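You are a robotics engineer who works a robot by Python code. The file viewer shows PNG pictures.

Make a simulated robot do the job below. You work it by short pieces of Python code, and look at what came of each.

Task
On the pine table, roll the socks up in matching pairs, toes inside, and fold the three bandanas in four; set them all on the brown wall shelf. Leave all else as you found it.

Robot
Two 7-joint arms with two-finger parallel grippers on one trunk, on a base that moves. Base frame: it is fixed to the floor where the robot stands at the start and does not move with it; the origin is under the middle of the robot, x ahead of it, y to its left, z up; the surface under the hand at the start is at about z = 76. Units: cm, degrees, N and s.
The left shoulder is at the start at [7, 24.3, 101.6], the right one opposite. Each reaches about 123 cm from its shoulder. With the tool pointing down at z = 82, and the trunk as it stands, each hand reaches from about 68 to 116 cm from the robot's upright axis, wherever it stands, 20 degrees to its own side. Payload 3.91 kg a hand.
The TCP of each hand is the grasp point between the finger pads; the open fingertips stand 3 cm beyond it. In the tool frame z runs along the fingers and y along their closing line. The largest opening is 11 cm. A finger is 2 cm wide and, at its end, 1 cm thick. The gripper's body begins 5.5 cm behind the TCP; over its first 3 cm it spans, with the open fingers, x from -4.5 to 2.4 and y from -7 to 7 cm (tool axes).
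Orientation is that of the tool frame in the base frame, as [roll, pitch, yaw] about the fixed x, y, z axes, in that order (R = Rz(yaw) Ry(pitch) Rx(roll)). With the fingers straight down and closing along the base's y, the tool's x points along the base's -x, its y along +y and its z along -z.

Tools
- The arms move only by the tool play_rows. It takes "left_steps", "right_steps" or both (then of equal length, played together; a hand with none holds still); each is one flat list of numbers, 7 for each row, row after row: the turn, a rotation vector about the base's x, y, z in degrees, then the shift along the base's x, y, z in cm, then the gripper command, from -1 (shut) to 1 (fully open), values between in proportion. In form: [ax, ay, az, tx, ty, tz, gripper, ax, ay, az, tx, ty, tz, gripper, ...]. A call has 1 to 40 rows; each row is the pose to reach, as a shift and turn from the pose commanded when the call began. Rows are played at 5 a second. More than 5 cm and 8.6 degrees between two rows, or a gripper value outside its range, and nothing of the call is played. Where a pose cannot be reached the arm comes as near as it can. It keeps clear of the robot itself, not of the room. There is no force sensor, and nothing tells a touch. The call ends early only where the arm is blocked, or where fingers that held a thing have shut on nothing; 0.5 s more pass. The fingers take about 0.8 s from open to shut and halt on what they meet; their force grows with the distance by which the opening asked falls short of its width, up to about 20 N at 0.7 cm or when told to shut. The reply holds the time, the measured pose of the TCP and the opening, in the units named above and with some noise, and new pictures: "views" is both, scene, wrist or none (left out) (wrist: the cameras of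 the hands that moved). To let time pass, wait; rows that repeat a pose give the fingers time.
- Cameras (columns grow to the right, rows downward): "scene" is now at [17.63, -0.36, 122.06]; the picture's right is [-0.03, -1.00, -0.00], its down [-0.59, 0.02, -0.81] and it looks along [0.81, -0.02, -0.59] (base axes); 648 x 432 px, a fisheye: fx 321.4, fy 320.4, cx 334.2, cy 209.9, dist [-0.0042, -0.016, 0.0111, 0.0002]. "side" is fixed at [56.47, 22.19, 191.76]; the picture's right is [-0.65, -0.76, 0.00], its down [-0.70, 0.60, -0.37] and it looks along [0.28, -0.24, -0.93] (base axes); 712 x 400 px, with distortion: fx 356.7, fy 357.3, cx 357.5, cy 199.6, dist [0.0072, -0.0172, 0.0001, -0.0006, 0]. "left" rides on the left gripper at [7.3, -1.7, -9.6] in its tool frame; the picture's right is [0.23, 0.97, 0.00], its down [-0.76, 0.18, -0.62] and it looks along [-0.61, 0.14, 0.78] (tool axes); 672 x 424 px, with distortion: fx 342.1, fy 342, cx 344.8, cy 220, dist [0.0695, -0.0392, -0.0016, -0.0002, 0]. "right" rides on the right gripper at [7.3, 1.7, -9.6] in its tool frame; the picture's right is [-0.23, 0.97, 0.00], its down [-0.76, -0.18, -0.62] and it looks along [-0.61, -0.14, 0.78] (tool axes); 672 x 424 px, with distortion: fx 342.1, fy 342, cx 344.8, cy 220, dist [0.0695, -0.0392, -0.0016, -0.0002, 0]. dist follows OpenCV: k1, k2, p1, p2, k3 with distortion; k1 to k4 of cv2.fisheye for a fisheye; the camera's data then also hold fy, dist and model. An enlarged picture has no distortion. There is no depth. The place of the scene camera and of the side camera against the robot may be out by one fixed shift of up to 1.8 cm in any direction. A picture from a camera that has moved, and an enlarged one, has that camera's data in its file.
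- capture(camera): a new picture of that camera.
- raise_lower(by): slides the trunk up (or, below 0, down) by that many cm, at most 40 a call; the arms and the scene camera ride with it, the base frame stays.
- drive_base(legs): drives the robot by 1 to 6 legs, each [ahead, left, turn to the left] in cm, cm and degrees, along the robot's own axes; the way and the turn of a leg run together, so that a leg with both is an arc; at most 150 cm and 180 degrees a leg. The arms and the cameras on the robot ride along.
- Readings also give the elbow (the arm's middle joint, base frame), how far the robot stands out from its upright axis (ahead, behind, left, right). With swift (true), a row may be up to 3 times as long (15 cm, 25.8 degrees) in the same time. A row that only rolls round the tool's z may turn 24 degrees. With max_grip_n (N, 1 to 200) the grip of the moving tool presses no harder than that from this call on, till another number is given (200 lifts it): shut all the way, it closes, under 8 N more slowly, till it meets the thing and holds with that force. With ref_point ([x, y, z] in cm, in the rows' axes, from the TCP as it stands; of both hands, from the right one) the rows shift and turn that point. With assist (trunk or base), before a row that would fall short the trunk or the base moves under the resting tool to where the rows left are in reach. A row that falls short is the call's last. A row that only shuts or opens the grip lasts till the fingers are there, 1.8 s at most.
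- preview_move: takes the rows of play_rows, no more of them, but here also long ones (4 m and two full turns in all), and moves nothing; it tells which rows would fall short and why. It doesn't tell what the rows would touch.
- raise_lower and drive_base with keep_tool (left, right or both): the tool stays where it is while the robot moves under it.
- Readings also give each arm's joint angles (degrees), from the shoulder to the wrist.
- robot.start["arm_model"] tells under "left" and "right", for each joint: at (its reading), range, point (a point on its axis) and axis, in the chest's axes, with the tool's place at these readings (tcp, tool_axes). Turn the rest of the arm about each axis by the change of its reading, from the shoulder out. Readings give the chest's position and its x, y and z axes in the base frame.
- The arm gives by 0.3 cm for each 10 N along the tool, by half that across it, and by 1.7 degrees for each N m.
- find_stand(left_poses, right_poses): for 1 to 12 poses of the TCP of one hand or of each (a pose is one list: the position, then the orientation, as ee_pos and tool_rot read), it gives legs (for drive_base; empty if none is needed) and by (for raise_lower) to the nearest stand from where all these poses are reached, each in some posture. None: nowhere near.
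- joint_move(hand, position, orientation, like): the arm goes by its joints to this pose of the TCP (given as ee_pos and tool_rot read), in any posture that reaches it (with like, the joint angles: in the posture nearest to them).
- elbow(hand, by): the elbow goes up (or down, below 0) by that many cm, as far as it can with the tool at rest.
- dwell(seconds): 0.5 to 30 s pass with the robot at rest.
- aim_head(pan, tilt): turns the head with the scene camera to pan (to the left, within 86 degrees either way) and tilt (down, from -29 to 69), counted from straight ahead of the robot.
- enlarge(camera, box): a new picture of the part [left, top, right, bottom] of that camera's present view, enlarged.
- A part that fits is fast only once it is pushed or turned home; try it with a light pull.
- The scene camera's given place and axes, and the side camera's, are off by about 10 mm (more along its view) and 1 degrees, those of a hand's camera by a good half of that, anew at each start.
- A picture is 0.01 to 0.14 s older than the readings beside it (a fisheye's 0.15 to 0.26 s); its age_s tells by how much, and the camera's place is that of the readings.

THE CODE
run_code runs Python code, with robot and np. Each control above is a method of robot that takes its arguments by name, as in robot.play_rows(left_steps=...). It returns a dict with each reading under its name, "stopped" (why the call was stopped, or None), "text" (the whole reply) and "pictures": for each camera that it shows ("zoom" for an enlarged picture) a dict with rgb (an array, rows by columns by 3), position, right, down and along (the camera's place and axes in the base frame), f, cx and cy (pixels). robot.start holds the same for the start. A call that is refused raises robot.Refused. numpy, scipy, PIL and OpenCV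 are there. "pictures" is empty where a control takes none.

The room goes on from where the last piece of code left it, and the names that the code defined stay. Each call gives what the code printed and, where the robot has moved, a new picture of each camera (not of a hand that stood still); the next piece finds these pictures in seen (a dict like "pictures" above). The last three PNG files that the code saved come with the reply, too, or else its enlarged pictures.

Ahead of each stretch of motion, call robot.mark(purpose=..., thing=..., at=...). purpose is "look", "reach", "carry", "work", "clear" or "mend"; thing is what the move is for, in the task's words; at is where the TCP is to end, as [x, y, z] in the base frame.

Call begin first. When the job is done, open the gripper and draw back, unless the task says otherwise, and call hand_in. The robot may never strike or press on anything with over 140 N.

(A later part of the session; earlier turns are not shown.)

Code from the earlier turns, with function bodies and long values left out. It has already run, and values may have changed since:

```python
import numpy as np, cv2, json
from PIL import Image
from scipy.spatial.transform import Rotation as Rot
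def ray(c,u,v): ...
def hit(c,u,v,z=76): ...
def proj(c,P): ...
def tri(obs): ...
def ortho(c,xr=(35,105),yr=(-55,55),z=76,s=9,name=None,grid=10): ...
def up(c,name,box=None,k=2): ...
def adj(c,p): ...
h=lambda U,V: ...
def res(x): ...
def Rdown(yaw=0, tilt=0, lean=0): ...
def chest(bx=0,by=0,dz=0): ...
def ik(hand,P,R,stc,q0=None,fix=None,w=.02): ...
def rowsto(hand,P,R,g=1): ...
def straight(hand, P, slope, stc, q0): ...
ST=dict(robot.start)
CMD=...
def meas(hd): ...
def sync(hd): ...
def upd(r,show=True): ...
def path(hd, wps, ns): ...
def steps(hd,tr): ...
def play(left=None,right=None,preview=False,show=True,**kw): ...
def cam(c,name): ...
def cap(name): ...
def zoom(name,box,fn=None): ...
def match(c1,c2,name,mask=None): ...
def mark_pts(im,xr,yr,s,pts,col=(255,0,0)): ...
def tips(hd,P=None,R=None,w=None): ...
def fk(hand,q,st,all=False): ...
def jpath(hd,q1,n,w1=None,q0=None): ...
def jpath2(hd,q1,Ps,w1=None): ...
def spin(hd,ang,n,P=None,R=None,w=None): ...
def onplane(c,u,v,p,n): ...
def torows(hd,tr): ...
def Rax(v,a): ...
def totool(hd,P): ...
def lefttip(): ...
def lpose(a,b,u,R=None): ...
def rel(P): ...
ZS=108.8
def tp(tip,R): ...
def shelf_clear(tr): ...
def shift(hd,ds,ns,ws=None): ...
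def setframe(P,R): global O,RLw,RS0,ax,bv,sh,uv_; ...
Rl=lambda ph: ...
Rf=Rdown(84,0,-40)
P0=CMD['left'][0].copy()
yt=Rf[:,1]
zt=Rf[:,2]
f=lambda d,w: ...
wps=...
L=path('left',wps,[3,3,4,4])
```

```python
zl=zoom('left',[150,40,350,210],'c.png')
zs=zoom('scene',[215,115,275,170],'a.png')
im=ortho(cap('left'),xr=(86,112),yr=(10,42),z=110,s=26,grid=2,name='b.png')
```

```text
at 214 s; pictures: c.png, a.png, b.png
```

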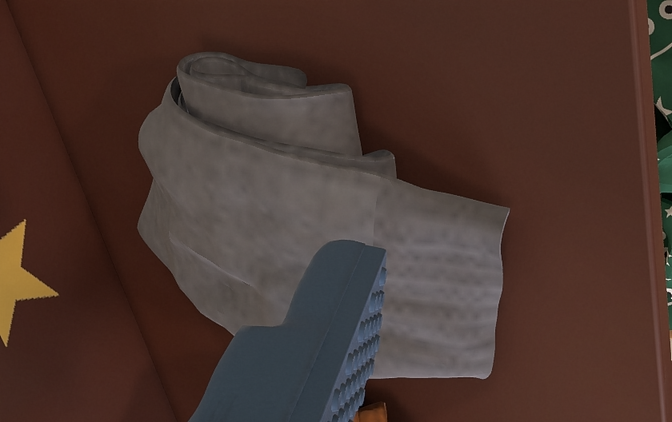

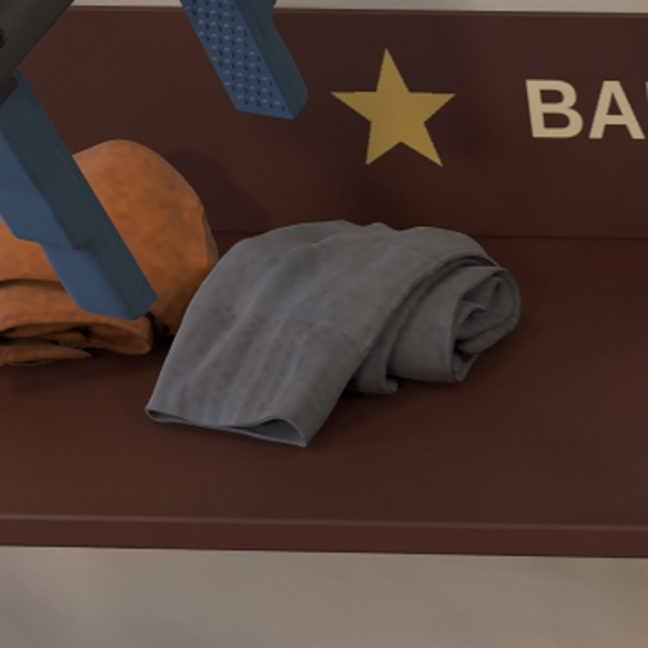

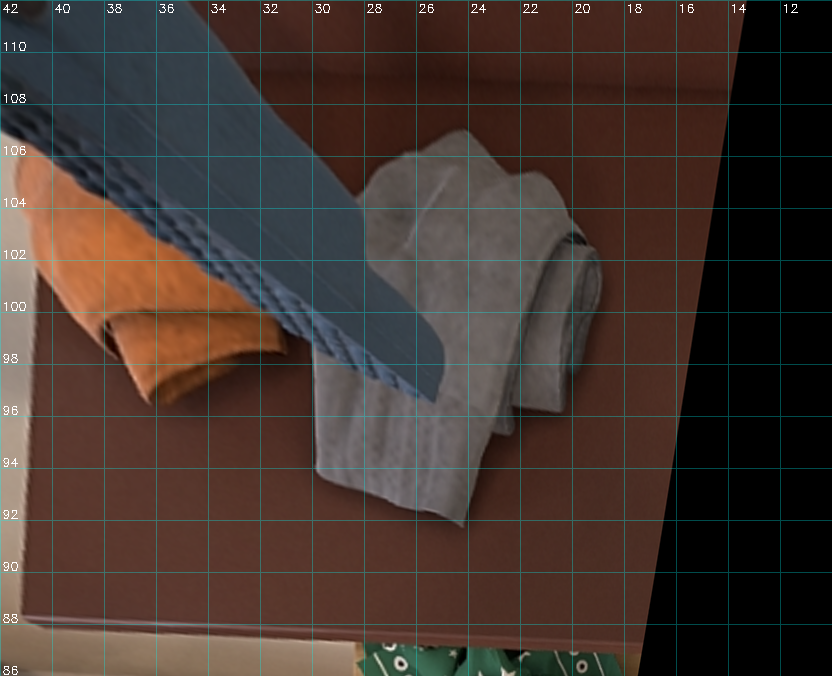

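```python
Rm=Rdown(77)
c=np.array([100.4,23.0])
robot.mark(purpose='mend',thing='rolled grey socks',at=[*c,ZS+3.5])
wps=[([97,23.5,121],Rdown(74,0,-6),10.5),([*c,116.5],Rm,11),([*c,ZS+3.6],Rm,11)]
L=path('left',wps,[5,3,4]);play(L,preview=True);r=play(L,max_grip_n=5)
zs=zoom('scene',[195,95,285,185],'a.png')
zoom('side',[160,150,290,260],'b.png');
```

```text
{'left': [3.3, 3.6]} every row is in reach
t 216.8 stopped None
  left [100.39  22.92 112.4 ] [-179.8, 0.2, -103.3] open 10.82 err [-0.01 -0.08  0.  ] 0.4 q [100.1, 29.3, -102.5, 64.2, 100.6, -86.5, 110.4]
  right [63.14 -2.93 97.07] [179.7, -69.8, 77.7] open 0.95 err [ 0.04 -0.05 -0.01] 0.1 q [112.1, 35.3, -147.0, 123.6, 93.2, 26.3, 170.1]
wall 14.7
at 217 s; pictures: scene, left, side, a.png, b.png
```

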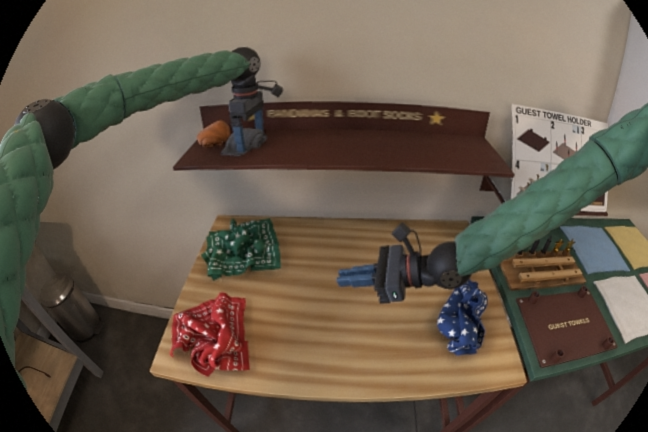

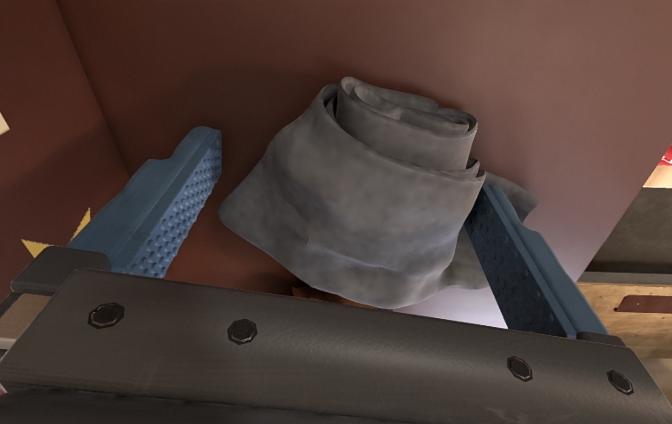

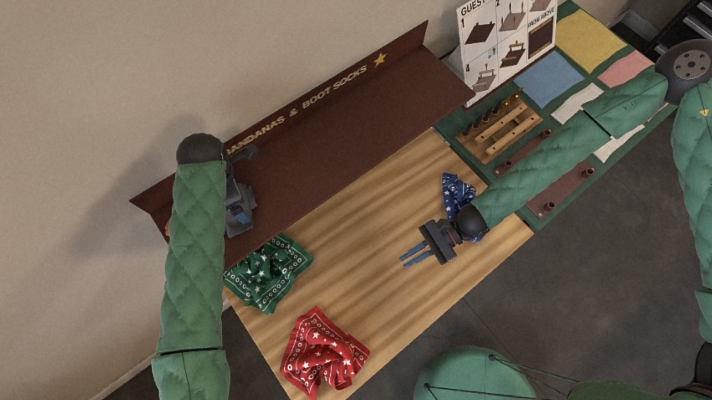

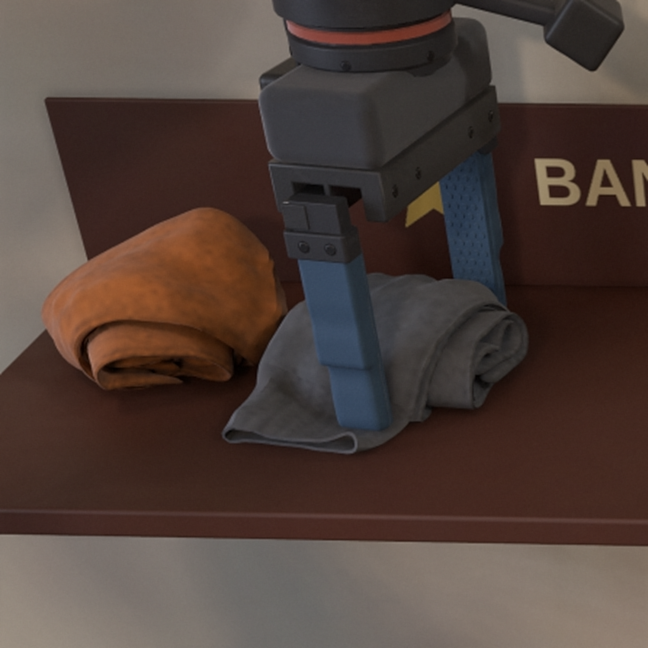

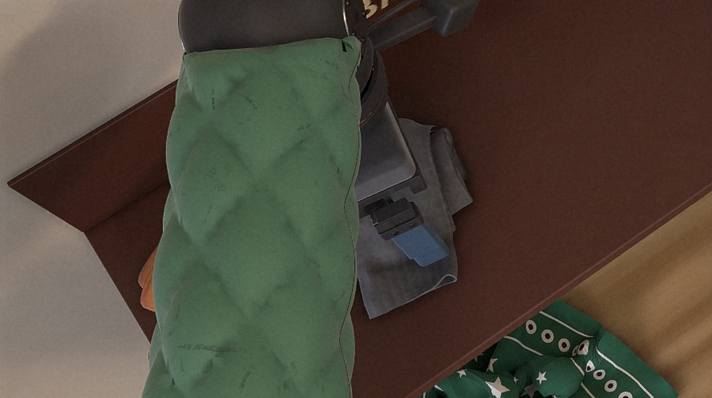

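```python
L=path('left',[([99.9,23.2,ZS+3.6],Rm,3.6),(None,None,3.6)],[9,1]);r=play(L,max_grip_n=5)
zoom('scene',[195,95,285,185],'b.png')
L=path('left',[([101.5,23.2,ZS+7.5],Rm,3.6)],[6]);r=play(L)
zs=zoom('scene',[195,90,285,180],'a.png')
```

```text
t 223.9 stopped None
  left [ 99.91  23.13 112.39] [-179.9, 0.3, -103.4] open 3.48 err [ 0.01 -0.07 -0.01] 0.5 q [100.4, 29.8, -102.7, 65.2, 100.7, -86.5, 110.7]
  right [63.13 -2.93 97.08] [179.7, -69.8, 77.7] open 0.95 err [ 0.03 -0.05  0.  ] 0.1 q [111.8, 35.8, -146.5, 123.6, 93.0, 25.7, 170.1]
wall 136.8
t 226.0 stopped None
  left [101.51  23.14 116.3 ] [-179.9, 0.2, -103.4] open 3.46 err [ 0.01 -0.06  0.  ] 0.5 q [102.2, 27.8, -102.4, 60.8, 102.0, -88.9, 108.3]
  right [63.13 -2.93 97.08] [179.7, -69.8, 77.7] open 0.95 err [ 0.03 -0.05  0.  ] 0.1 q [111.8, 35.8, -146.5, 123.7, 93.0, 25.7, 170.1]
wall 24.2
at 226 s; pictures: scene, left, side, b.png, a.png
```

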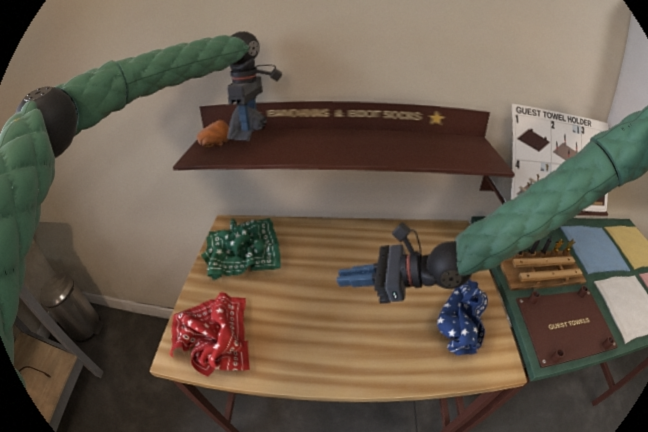

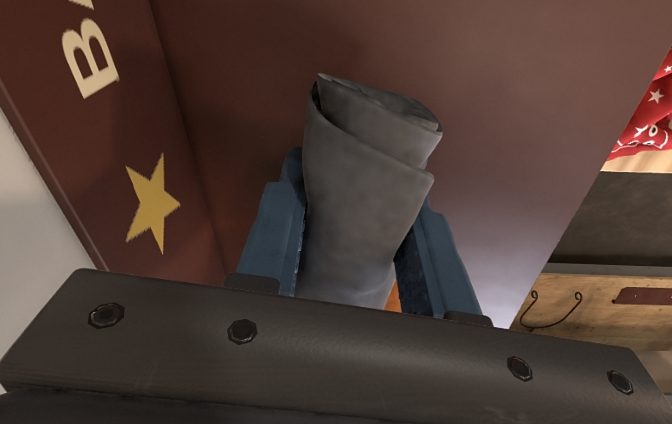

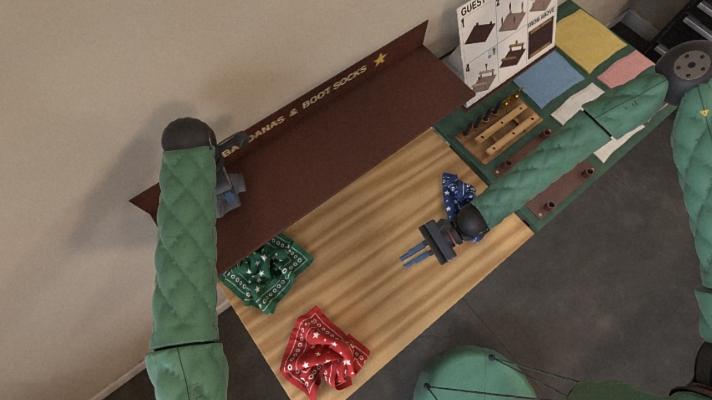

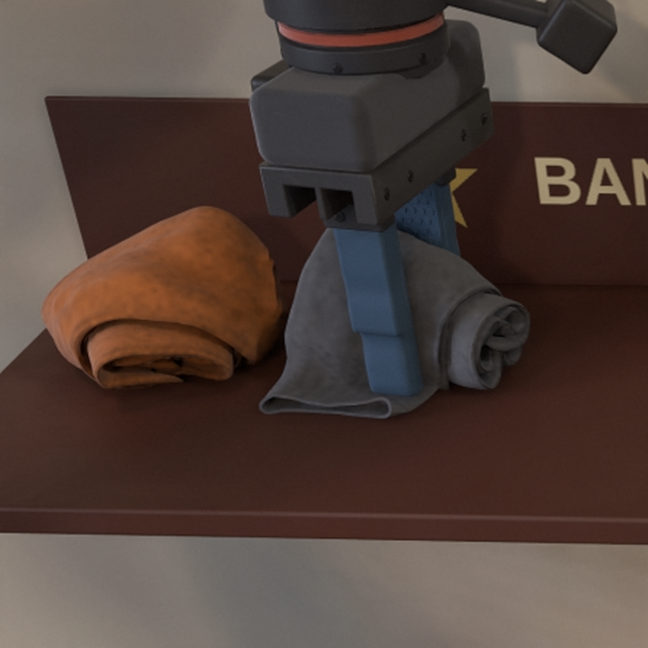

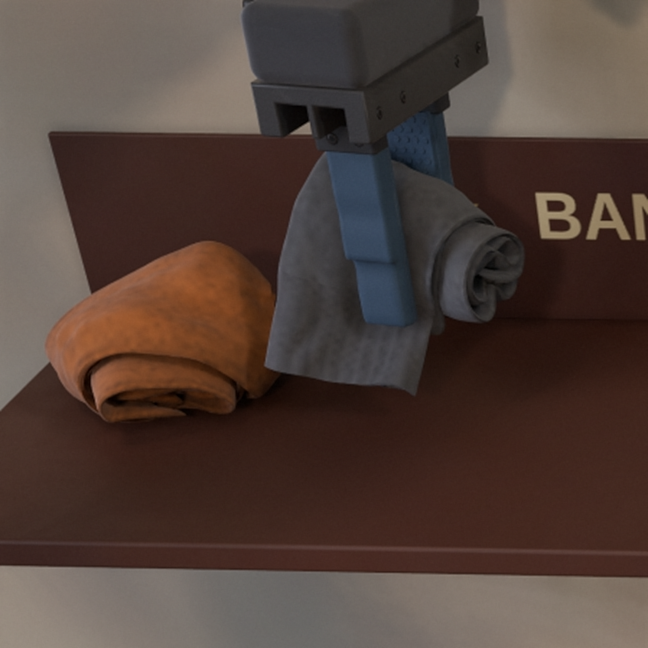

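```python
R1=Rdown(77,0,-12);Rf=Rdown(77,0,-22)
wps=[(tp([104.3,22.9,ZS+4.2],R1),R1,3.6),(tp([103,23.2,ZS+2.6],R1),Rdown(77,0,-17),3.6),(tp([99.5,24,ZS+1.45],Rf),Rf,3.6)]
L=path('left',wps,[4,3,6]);play(L,preview=True);r=play(L)
zs=zoom('scene',[195,95,285,185],'a.png')
```

```text
{'left': [0.9, 3.0]} every row is in reach
t 229.2 stopped None
  left [ 98.39  24.25 113.21] [-157.7, 0.4, -103.3] open 3.63 err [-0.01 -0.    0.18] 0.6 q [102.3, 39.5, -103.7, 82.4, 88.2, -65.9, 120.9]
  right [63.13 -2.9  97.07] [179.6, -69.8, 77.7] open 0.95 err [ 0.03 -0.02 -0.01] 0.0 q [111.7, 35.7, -146.5, 123.5, 92.8, 25.8, 170.4]
wall 46.3
at 229 s; pictures: scene, left, side, a.png
```

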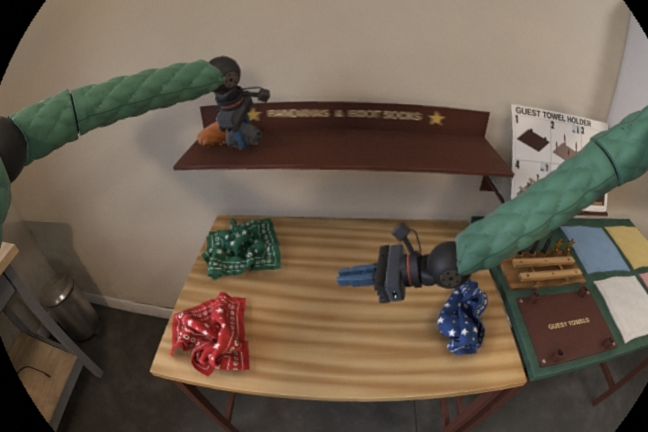

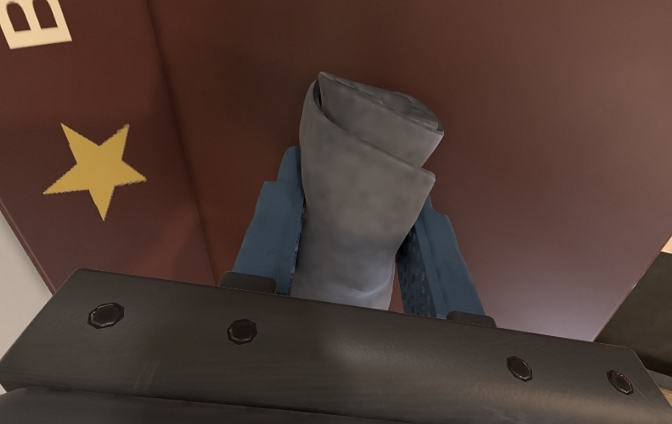

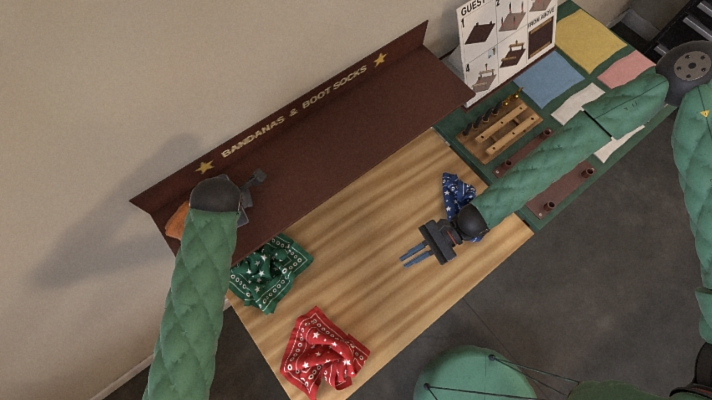

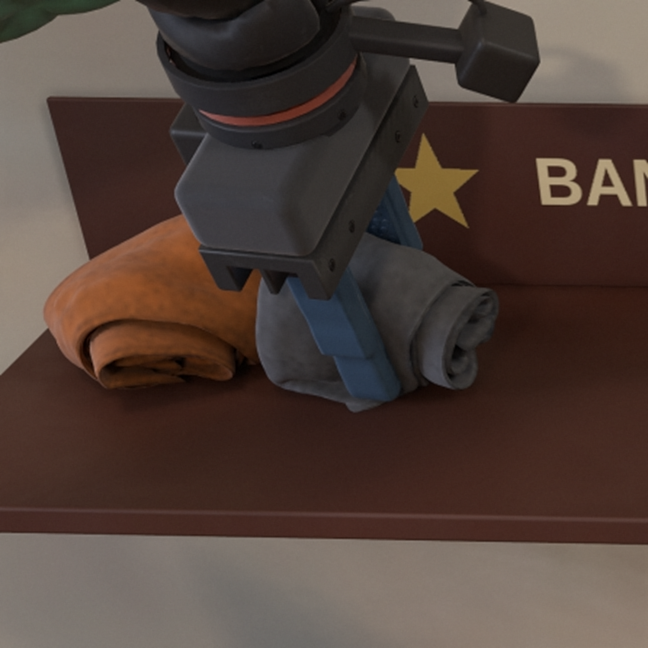

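```python
R1=Rdown(77,0,-12)
wps=[(tp([99.5,24,ZS+2.05],Rf),Rf,3.9),(tp([99.0,24.1,ZS+2.5],R1),R1,9.5),(tp([98,24.1,ZS+9],R1),Rdown(74,0,-8),10),([88,22,122],Rdown(60),9)]
robot.mark(purpose='clear',thing='rolled grey socks',at=[88,22,122])
L=path('left',wps,[2,5,4,4]);play(L,preview=True);r=play(L,max_grip_n=15)
zs=zoom('scene',[190,100,280,190],'a.png')
zoom('side',[150,160,280,270],'b.png');
```

```text
{'left': [3.2, 4.0]} every row is in reach
t 233.1 stopped None
  left [ 87.99  22.01 121.99] [-180.0, -0.1, -120.3] open 8.93 err [-0.01  0.01 -0.01] 0.3 q [108.7, 38.9, -101.7, 86.2, 104.1, -90.8, 105.7]
  right [63.12 -2.88 97.09] [179.6, -69.8, 77.7] open 0.95 err [0.02 0.   0.01] 0.0 q [111.7, 35.7, -146.5, 123.5, 92.9, 25.8, 170.2]
wall 33.9
at 233 s; pictures: scene, left, side, a.png, b.png
```

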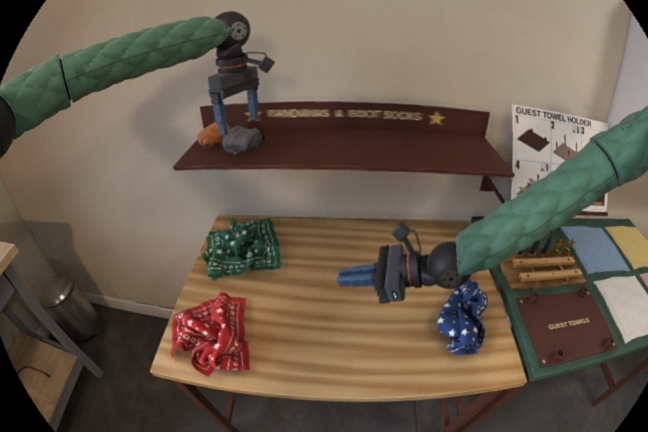

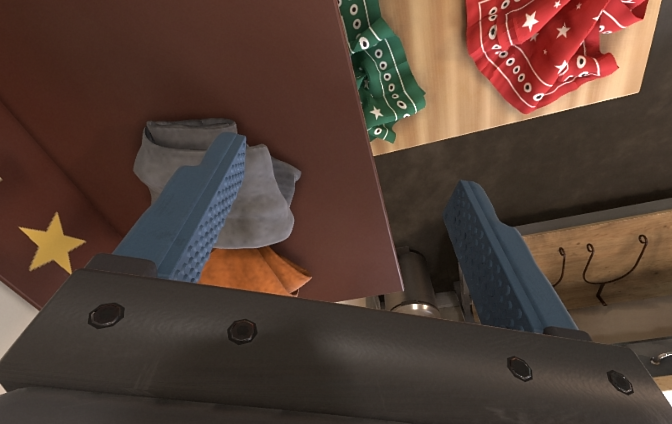

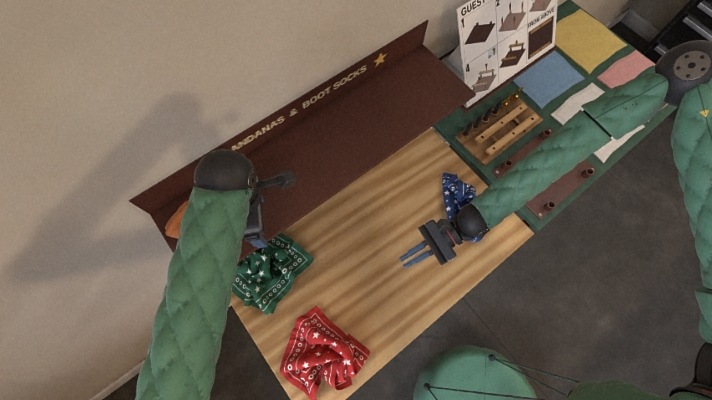

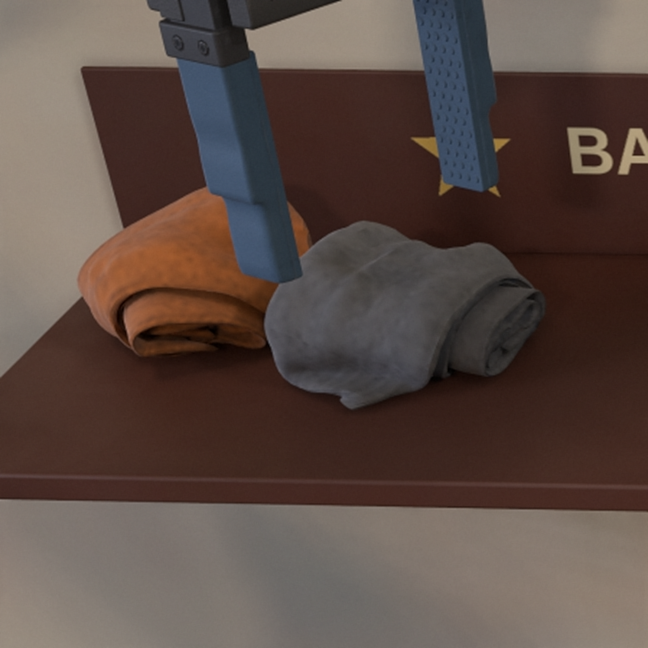

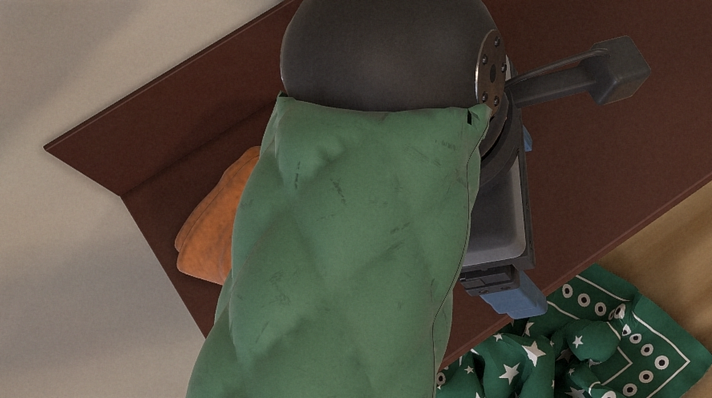

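```python
zoom('left',[100,90,340,300],'c.png')
z1=zoom('side',[265,295,385,400]);z2=zoom('scene',[160,280,270,390])
a=ortho(z1,xr=(45,80),yr=(15,48),z=76.3,s=18,grid=5);b=ortho(z2,xr=(45,80),yr=(15,48),z=76.3,s=18,grid=5)
Image.fromarray(np.hstack([a,b])).save('a.png')
up(z1,'b.png',k=1.6)
```

```text
at 233 s; pictures: c.png, a.png, b.png
```

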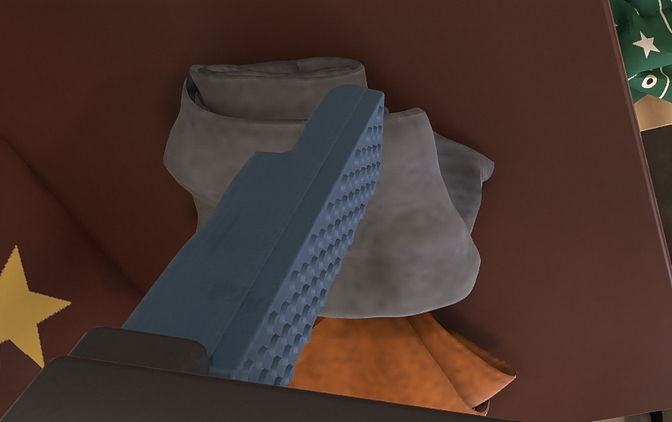

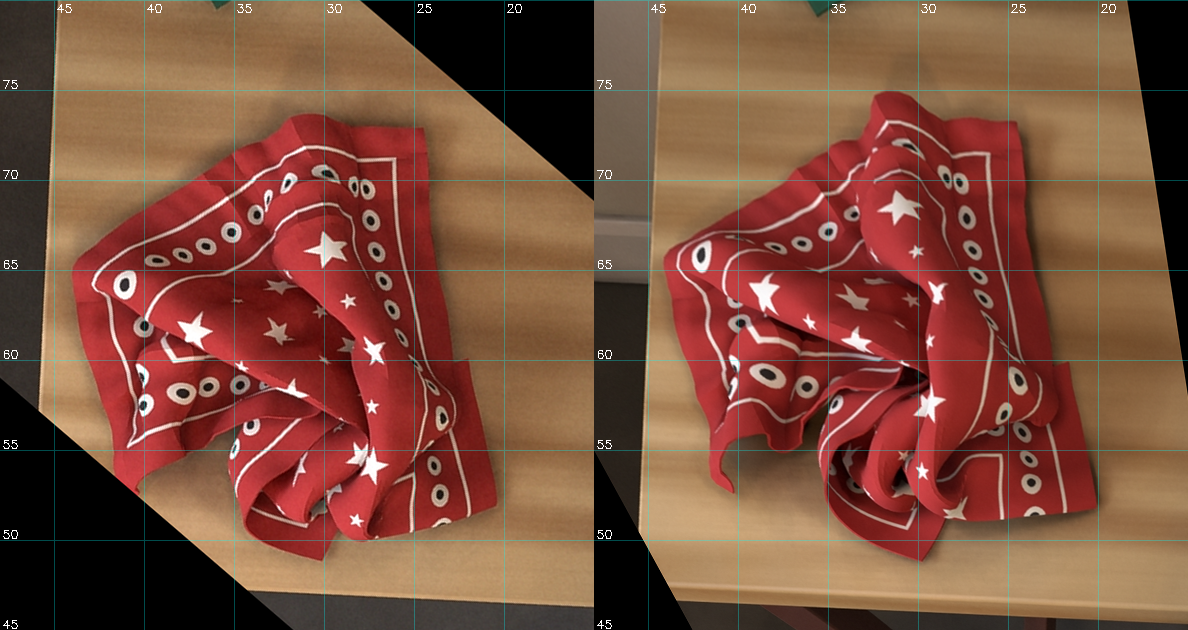

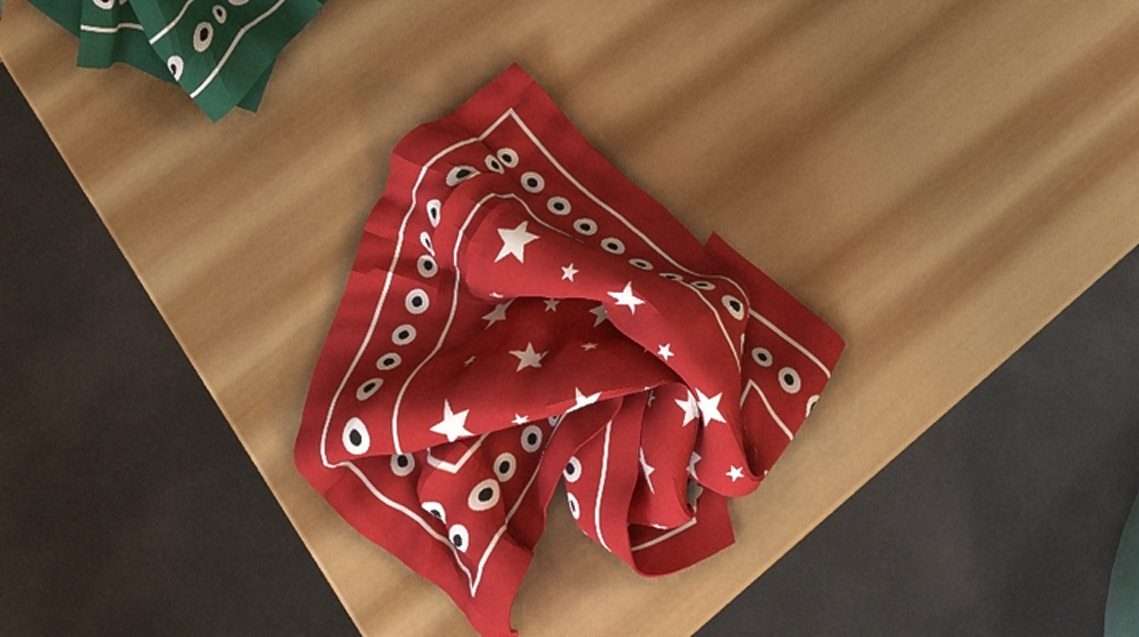

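```python
print(tri([(z1,472/1.6,594/1.6),(z2,140,360)]))
cr=np.array([71.6,26.3]);cl=np.array([55.6,40.9])
Rr1=Rdown(90);Rl1=Rdown(12)
qr,e=ik('right',np.array([*cr,84]),Rr1,ST,[72,20,-92,90,75,-80,0]);print(qr.round(0),e)
Ps=[t[0] for t in path('right',[([66,4,97],None,None),([70.5,22,90],None,None),([*cr,83.5],None,None)],[12,10,6])]
Rr,Q=jpath2('right',qr,Ps,3.6);print(Q[::4].round(0))
L=path('left',[([72,33,116],Rdown(40),7),([57,40.5,92],Rdown(16),4.4),([*cl,84.5],Rl1,4.4)],[9,12,7])
play(L,Rr,preview=True);print(shelf_clear(L),shelf_clear(Rr))
def body(P,R):
    return [(P-19.1*R[:,2],5.5),(P+R@np.array([7.3,0,-9.6]),3.3),(P+R@np.array([-1,0,-9]),4.2),(P+R@np.array([0,4.6,-8]),3),(P+R@np.array([0,-4.6,-8]),3),(P+R[:,2],2.2),(P-14*R[:,2],4)]
def hands_clear(L,Rr): return round(min(np.linalg.norm(p-q)-a-b for l,r_ in zip(L,Rr) for p,a in body(l[0],l[1]) for q,b in body(r_[0],r_[1])),1)
print(hands_clear(L,Rr))
```

```text
(array([55.31852483, 40.60561606, 77.60494903]), [0.12, 0.12])
[ 74.   1. -94.  80.  74. -83.  -9.] 0.00074839068217124
[[ 112.   36. -146.  123.   93.   24.  168.]
 [ 110.   36. -140.  122.   91.   13.  149.]
 [ 108.   35. -132.  120.   88.   -4.  122.]
 [ 104.   31. -123.  117.   84.  -23.   89.]
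 [  97.   22. -113.  109.   81.  -44.   55.]
 [  87.   12. -104.   98.   78.  -62.   25.]
 [  78.    5.  -97.   86.   75.  -76.    1.]]
{'left': [2.9, 2.2], 'right': [2.4, 10.8]} right hand would fall short: row 15, 16, 17, 18, 19, 20, 21, 22 (row 15: joint 3, 7 at its end (1 is at the shoulder); short by 1.8 cm and 11.0 degrees; another posture of the arm reaches the last pose; with assist the robot looks for a place from which the rows are in reach)
7.5 11.1
8.6
at 233 s; pictures: scene, side
```

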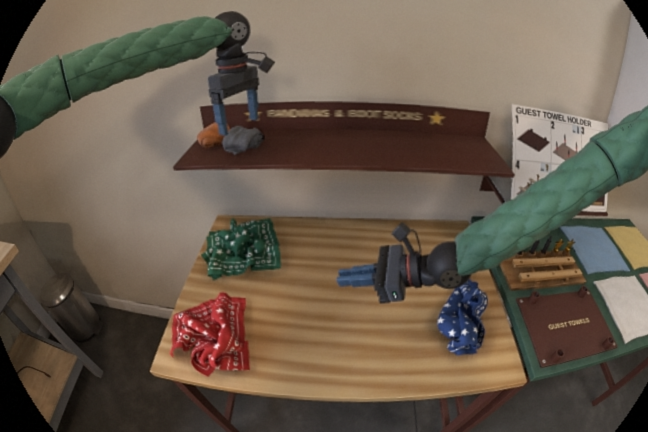

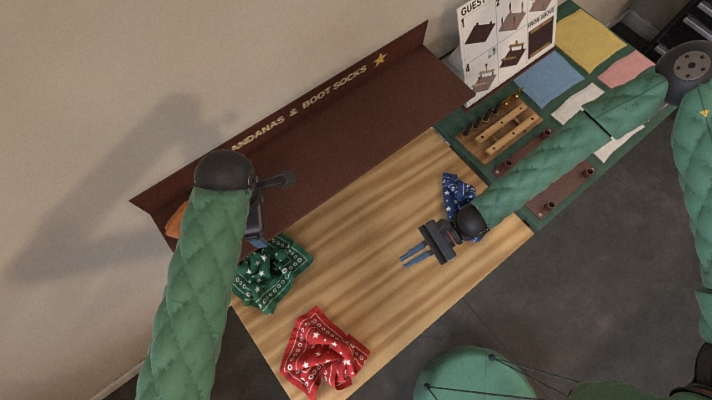

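```python
def eul(R): return [float(v) for v in Rot.from_matrix(R).as_euler('xyz',degrees=True)]
Pm=np.array([68,10,93.]);qm,e=ik('right',Pm,Rr1,ST,[74,20,-93,100,74,-80,0]);print(qm.round(0))
robot.mark(purpose='reach',thing='red bandana',at=[*cr,83.5])
r=robot.joint_move(hand='right',position=[float(v) for v in Pm],orientation=eul(Rr1),like=[float(v) for v in qm])
CMD['right'][0]=Pm;CMD['right'][1]=Rr1;upd(r);sync('right')
L=path('left',[([72,33,116],Rdown(40),7),([57,40.5,92],Rdown(16),4.4),([*cl,84.5],Rl1,4.4)],[6,8,5])
Rr=path('right',[([70.5,21,89],Rr1,3.6),([*cr,83.0],Rr1,3.6)],[12,7])
play(L,Rr,preview=True);print(shelf_clear(L),shelf_clear(Rr),hands_clear(L,Rr))
r=play(L,Rr)
```

```text
[ 79.  20. -92. 104.  78. -86.  -6.]
t 238.8 stopped None
  left [ 88.02  22.1  121.96] [-180.0, -0.1, -120.3] open 8.93 err [ 0.02  0.1  -0.04] 0.3 q [108.7, 38.8, -101.7, 86.3, 104.0, -90.9, 105.8]
  right [67.96 10.02 93.02] [-180.0, 0.0, -90.1] open 0.95 err [-0.04  0.02  0.02] 0.1 q [78.0, 20.2, -91.0, 103.8, 77.3, -87.5, -5.9]
{'left': [4.4, 3.3], 'right': [1.5, 0.0]} every row is in reach
7.6 11.4 7.4
t 243.8 stopped None
  left [55.61 40.85 84.49] [-179.7, 0.2, -168.2] open 4.42 err [ 0.01 -0.05 -0.01] 0.4 q [89.7, 74.0, -117.9, 124.7, 72.2, -66.7, 66.3]
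  right [71.66 26.27 82.92] [179.8, -0.1, -90.1] open 3.71 err [ 0.06 -0.03 -0.08] 0.2 q [73.0, 1.7, -94.4, 80.0, 73.7, -82.2, -9.9]
wall 4.7
at 244 s; pictures: scene, right, left, side
```

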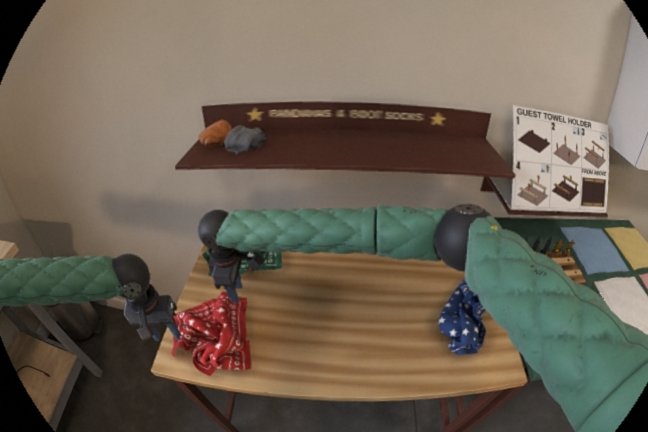

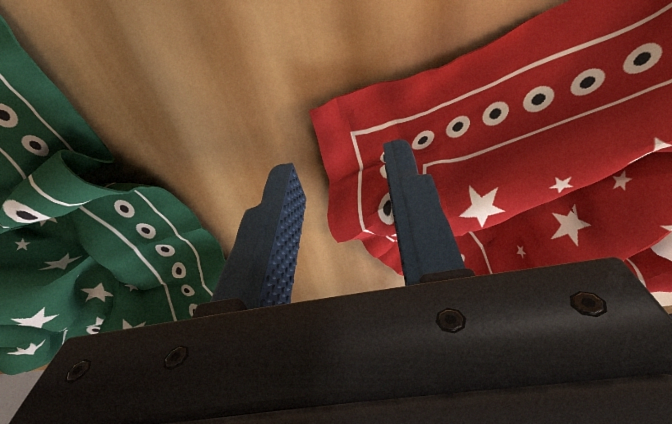

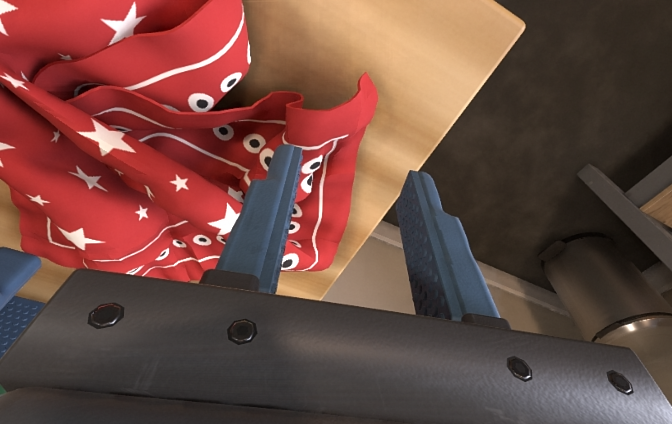

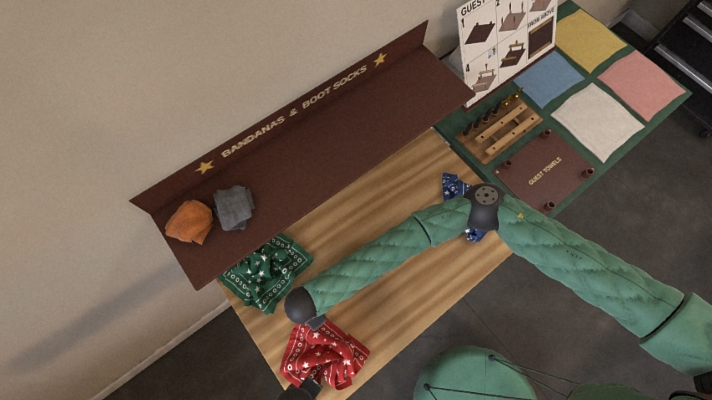

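```python
def topview(hd,c=None,P=None,z=76.2,half=8,s=36,img=None,w=None,R=None):
    img=cam(seen[hd],hd) if img is None else img
    P=CMD[hd][0] if P is None else np.array(P,float);c=P[:2] if c is None else c
    xr=(c[0]-half,c[0]+half);yr=(c[1]-half,c[1]+half)
    im=ortho(img,xr=xr,yr=yr,z=z,s=s,grid=2);return mark_pts(im,xr,yr,s,tips(hd,P,R,w),(0,255,0))[:2*half*s,:2*half*s]
Image.fromarray(np.hstack([topview('left',z=77.3),topview('right')])).save('a.png')
lc=cam(seen['left'],'left')
print('line corner',tri([(lc,348,136),(z2,140,360),(z1,472/1.6,594/1.6)]),'tip',tri([(lc,365,72),(z2,128,427)]))
zoom('left',[230,40,430,200],'b.png');
```

```text
line corner (array([55.41223707, 40.52250603, 77.96189614]), [0.32, 0.25, 0.21]) tip (array([53.00042032, 40.38930965, 75.9941524 ]), [0.21, 0.21])
at 244 s; pictures: a.png, b.png
```

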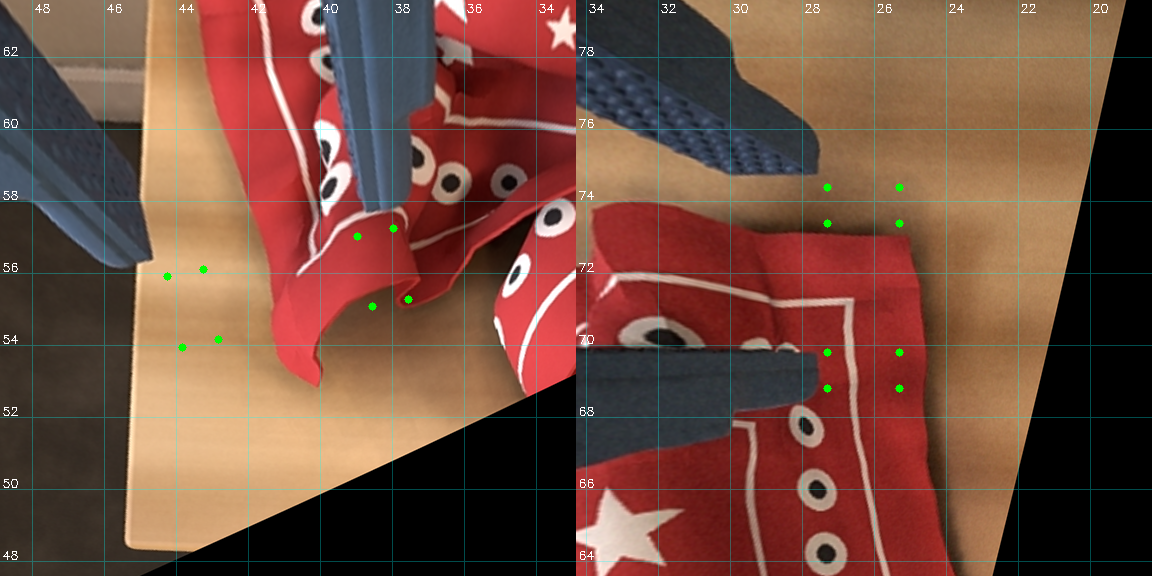

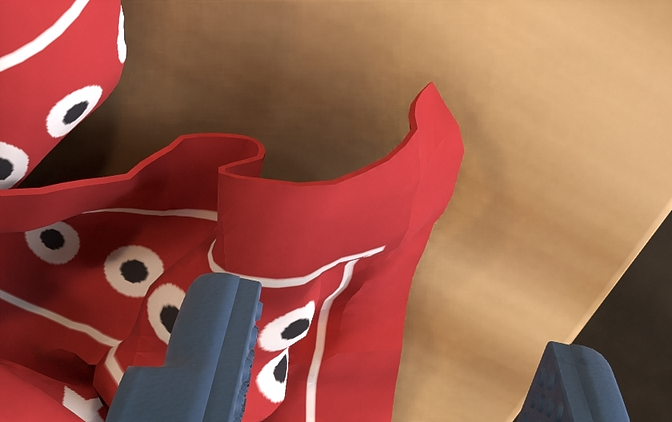

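```python
cl=np.array([54.8,40.8]);cr=np.array([71.2,26.6])
robot.mark(purpose='reach',thing='corners of the red bandana',at=[*cr,79])
L=path('left',[([*cl,81],None,3.6),([*cl,79.05],None,3.6)],[3,4]);Rr=path('right',[([*cr,80.5],None,3.6),([*cr,78.95],None,3.6)],[3,4])
r=play(L,Rr)
robot.mark(purpose='work',thing='corners of the red bandana',at=[*cr,79])
r=play(path('left',[(None,None,0)],[7]),path('right',[(None,None,0)],[7]),max_grip_n=15)
```

```text
t 245.8 stopped None
  left [54.83 40.72 79.3 ] [-179.3, 0.2, -168.1] open 3.58 err [ 0.03 -0.08  0.25] 0.7 q [84.6, 72.2, -118.6, 122.3, 68.3, -62.2, 67.8]
  right [71.26 26.64 79.15] [179.6, -0.2, -90.1] open 3.54 err [0.06 0.04 0.2 ] 0.5 q [70.6, 0.8, -95.4, 77.5, 72.0, -80.5, -10.7]
wall 4.8
t 249.0 stopped None
  left [54.83 40.65 79.33] [-179.6, 0.5, -168.4] open 0.0 err [ 0.03 -0.15  0.28] 0.8 q [84.5, 72.1, -118.5, 122.5, 67.8, -62.5, 68.0]
  right [71.29 26.62 79.16] [179.8, 0.1, -90.1] open 0.27 err [0.09 0.02 0.21] 0.2 q [70.6, 0.9, -95.4, 77.7, 71.8, -80.3, -10.6]
wall 10.3
at 249 s; pictures: scene, right, left, side
```

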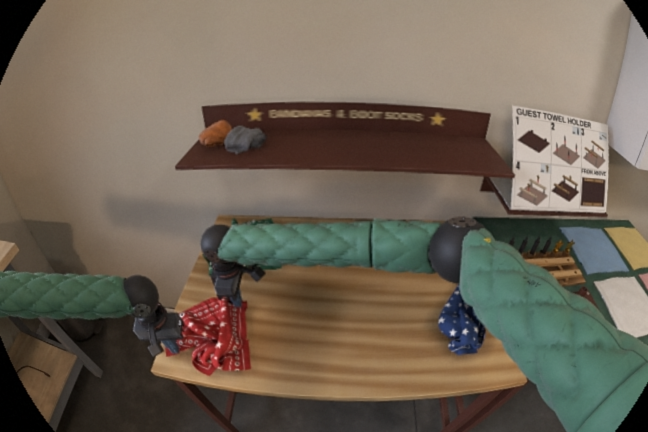

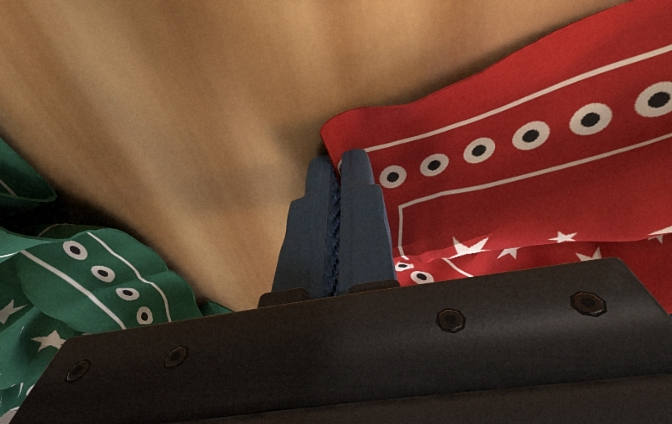

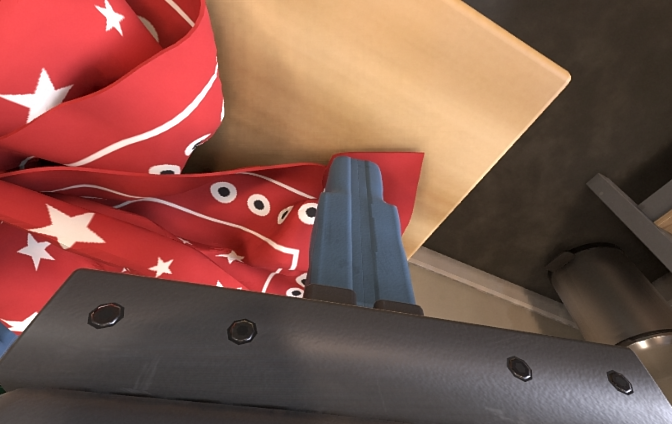

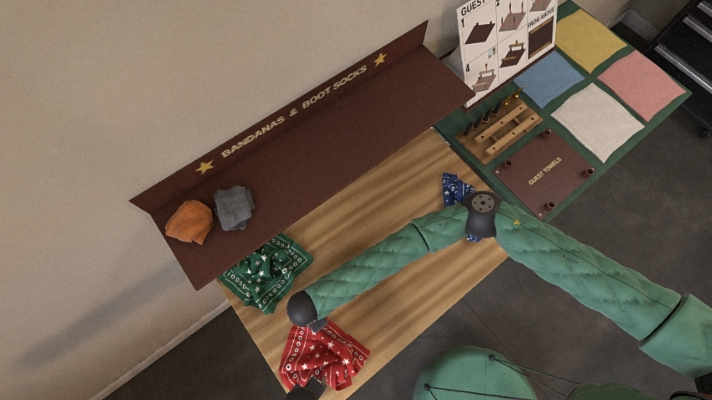

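```python
Image.fromarray(np.hstack([topview('left',z=76.2),topview('right')])).save('a.png')
zoom('left',[230,100,470,300],'b.png');zoom('side',[265,330,345,400],'c.png');
```

```text
at 249 s; pictures: a.png, b.png, c.png
```

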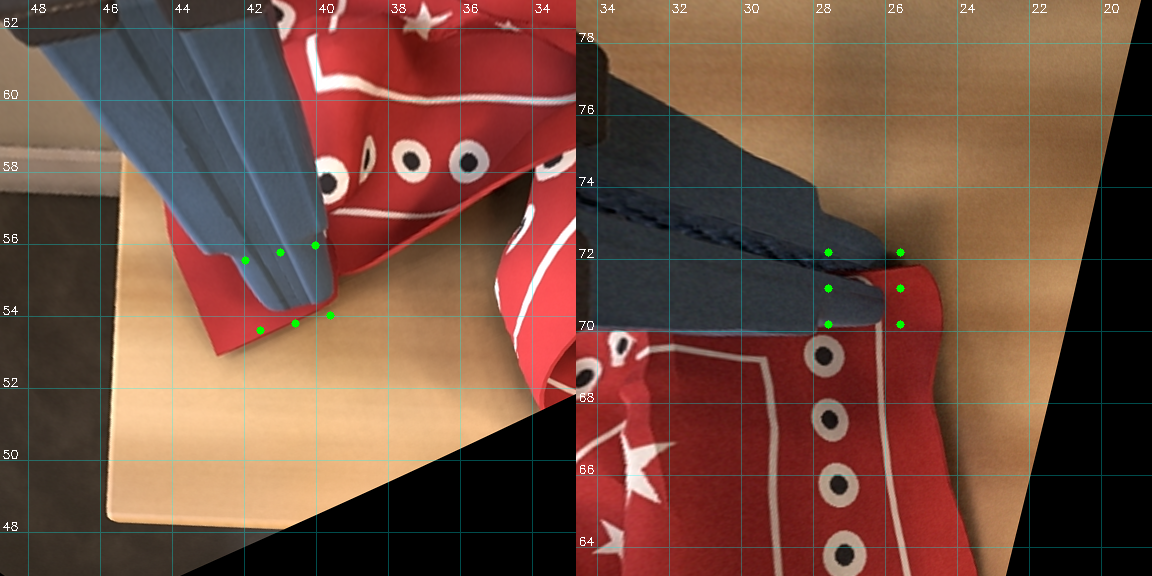

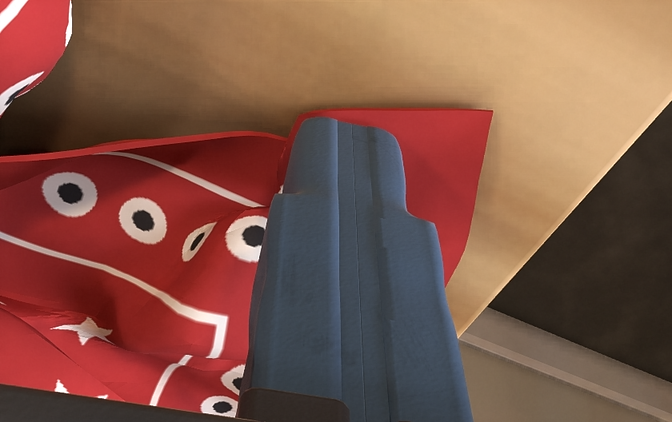

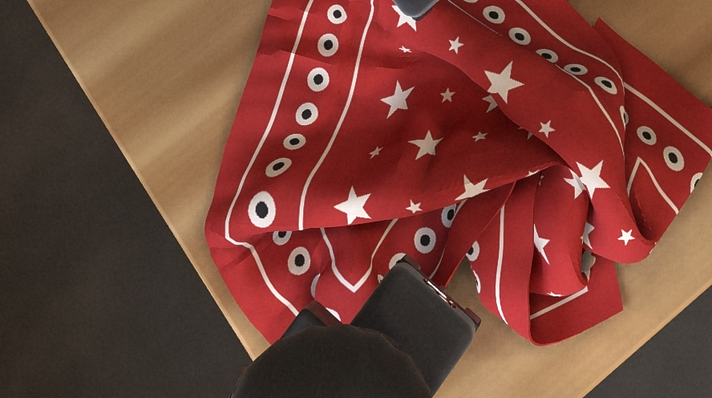

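```python
robot.mark(purpose='mend',thing='corner of the red bandana',at=[55.4,41.2,79])
L=path('left',[([54.9,40.8,80.6],None,0.5),([55.4,41.2,81.2],Rdown(18,0,-2),4.0)],[2,3]);r=play(L)
Image.fromarray(topview('left',z=76.3)).save('a.png');zoom('left',[230,80,470,280],'b.png');
```

```text
t 250.6 stopped None
  left [55.38 41.16 81.22] [-177.9, 0.2, -162.2] open 4.0 err [-0.02 -0.04  0.02] 0.3 q [86.4, 73.7, -118.1, 122.9, 70.6, -62.5, 71.7]
  right [71.29 26.62 79.16] [179.8, 0.0, -90.1] open 0.27 err [0.09 0.02 0.21] 0.2 q [70.6, 1.0, -95.3, 77.9, 71.8, -80.4, -10.6]
wall 8.2
at 251 s; pictures: scene, left, side, a.png, b.png
```

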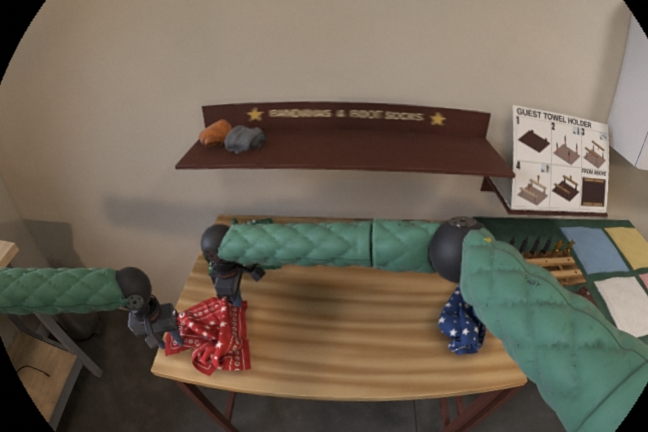

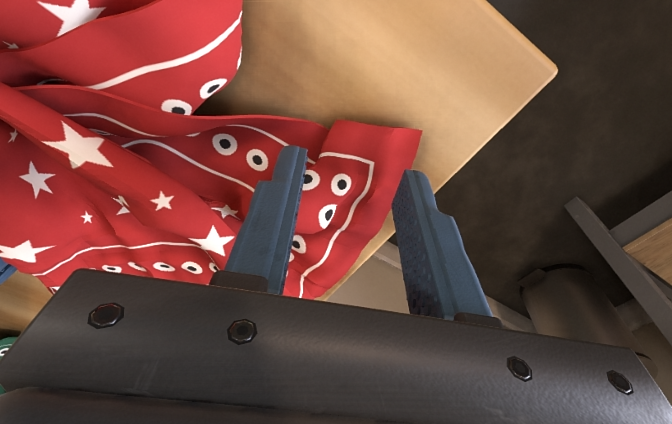

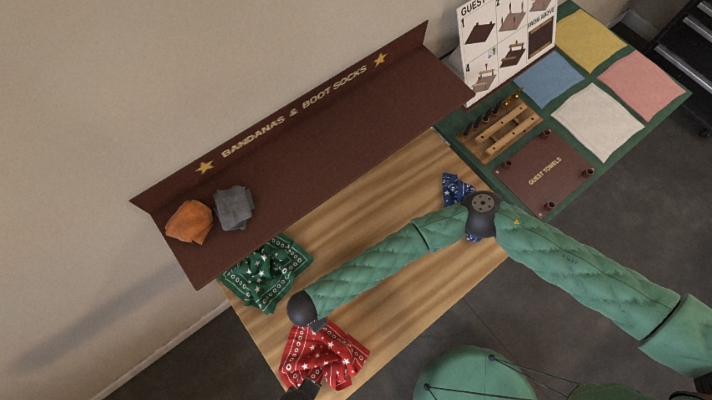

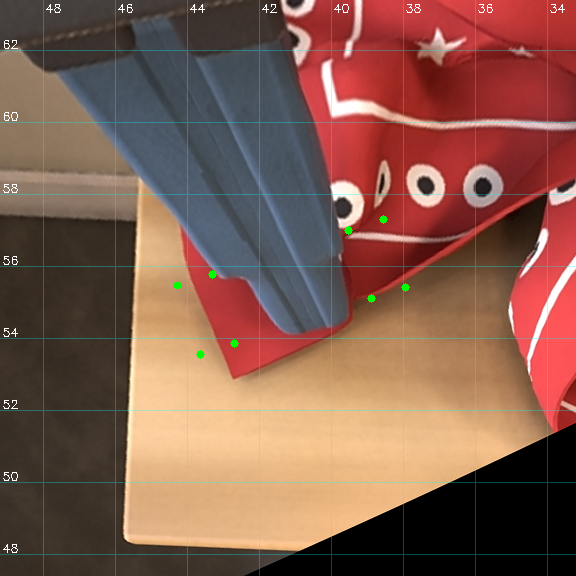

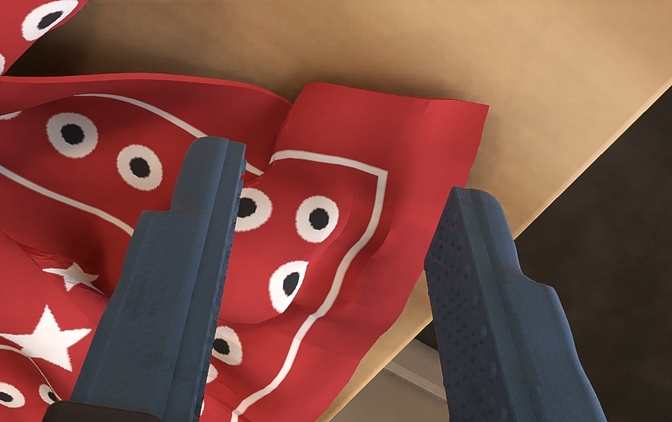

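```python
L=path('left',[([55.6,41.2,79.0],Rdown(18,0,-1),4.0),(None,None,4.0),(None,None,0)],[4,1,7]);r=play(L,max_grip_n=15)
zoom('left',[230,80,470,280],'b.png');
```

```text
t 253.3 stopped None
  left [55.62 41.17 79.27] [-178.8, 0.6, -162.1] open 0.42 err [ 0.02 -0.03  0.27] 0.6 q [84.6, 72.3, -118.3, 121.5, 68.7, -61.6, 72.9]
  right [71.29 26.61 79.16] [179.8, 0.0, -90.1] open 0.27 err [0.09 0.01 0.21] 0.2 q [70.6, 0.9, -95.3, 77.8, 71.8, -80.4, -10.6]
wall 16.9
at 253 s; pictures: scene, left, side, b.png
```

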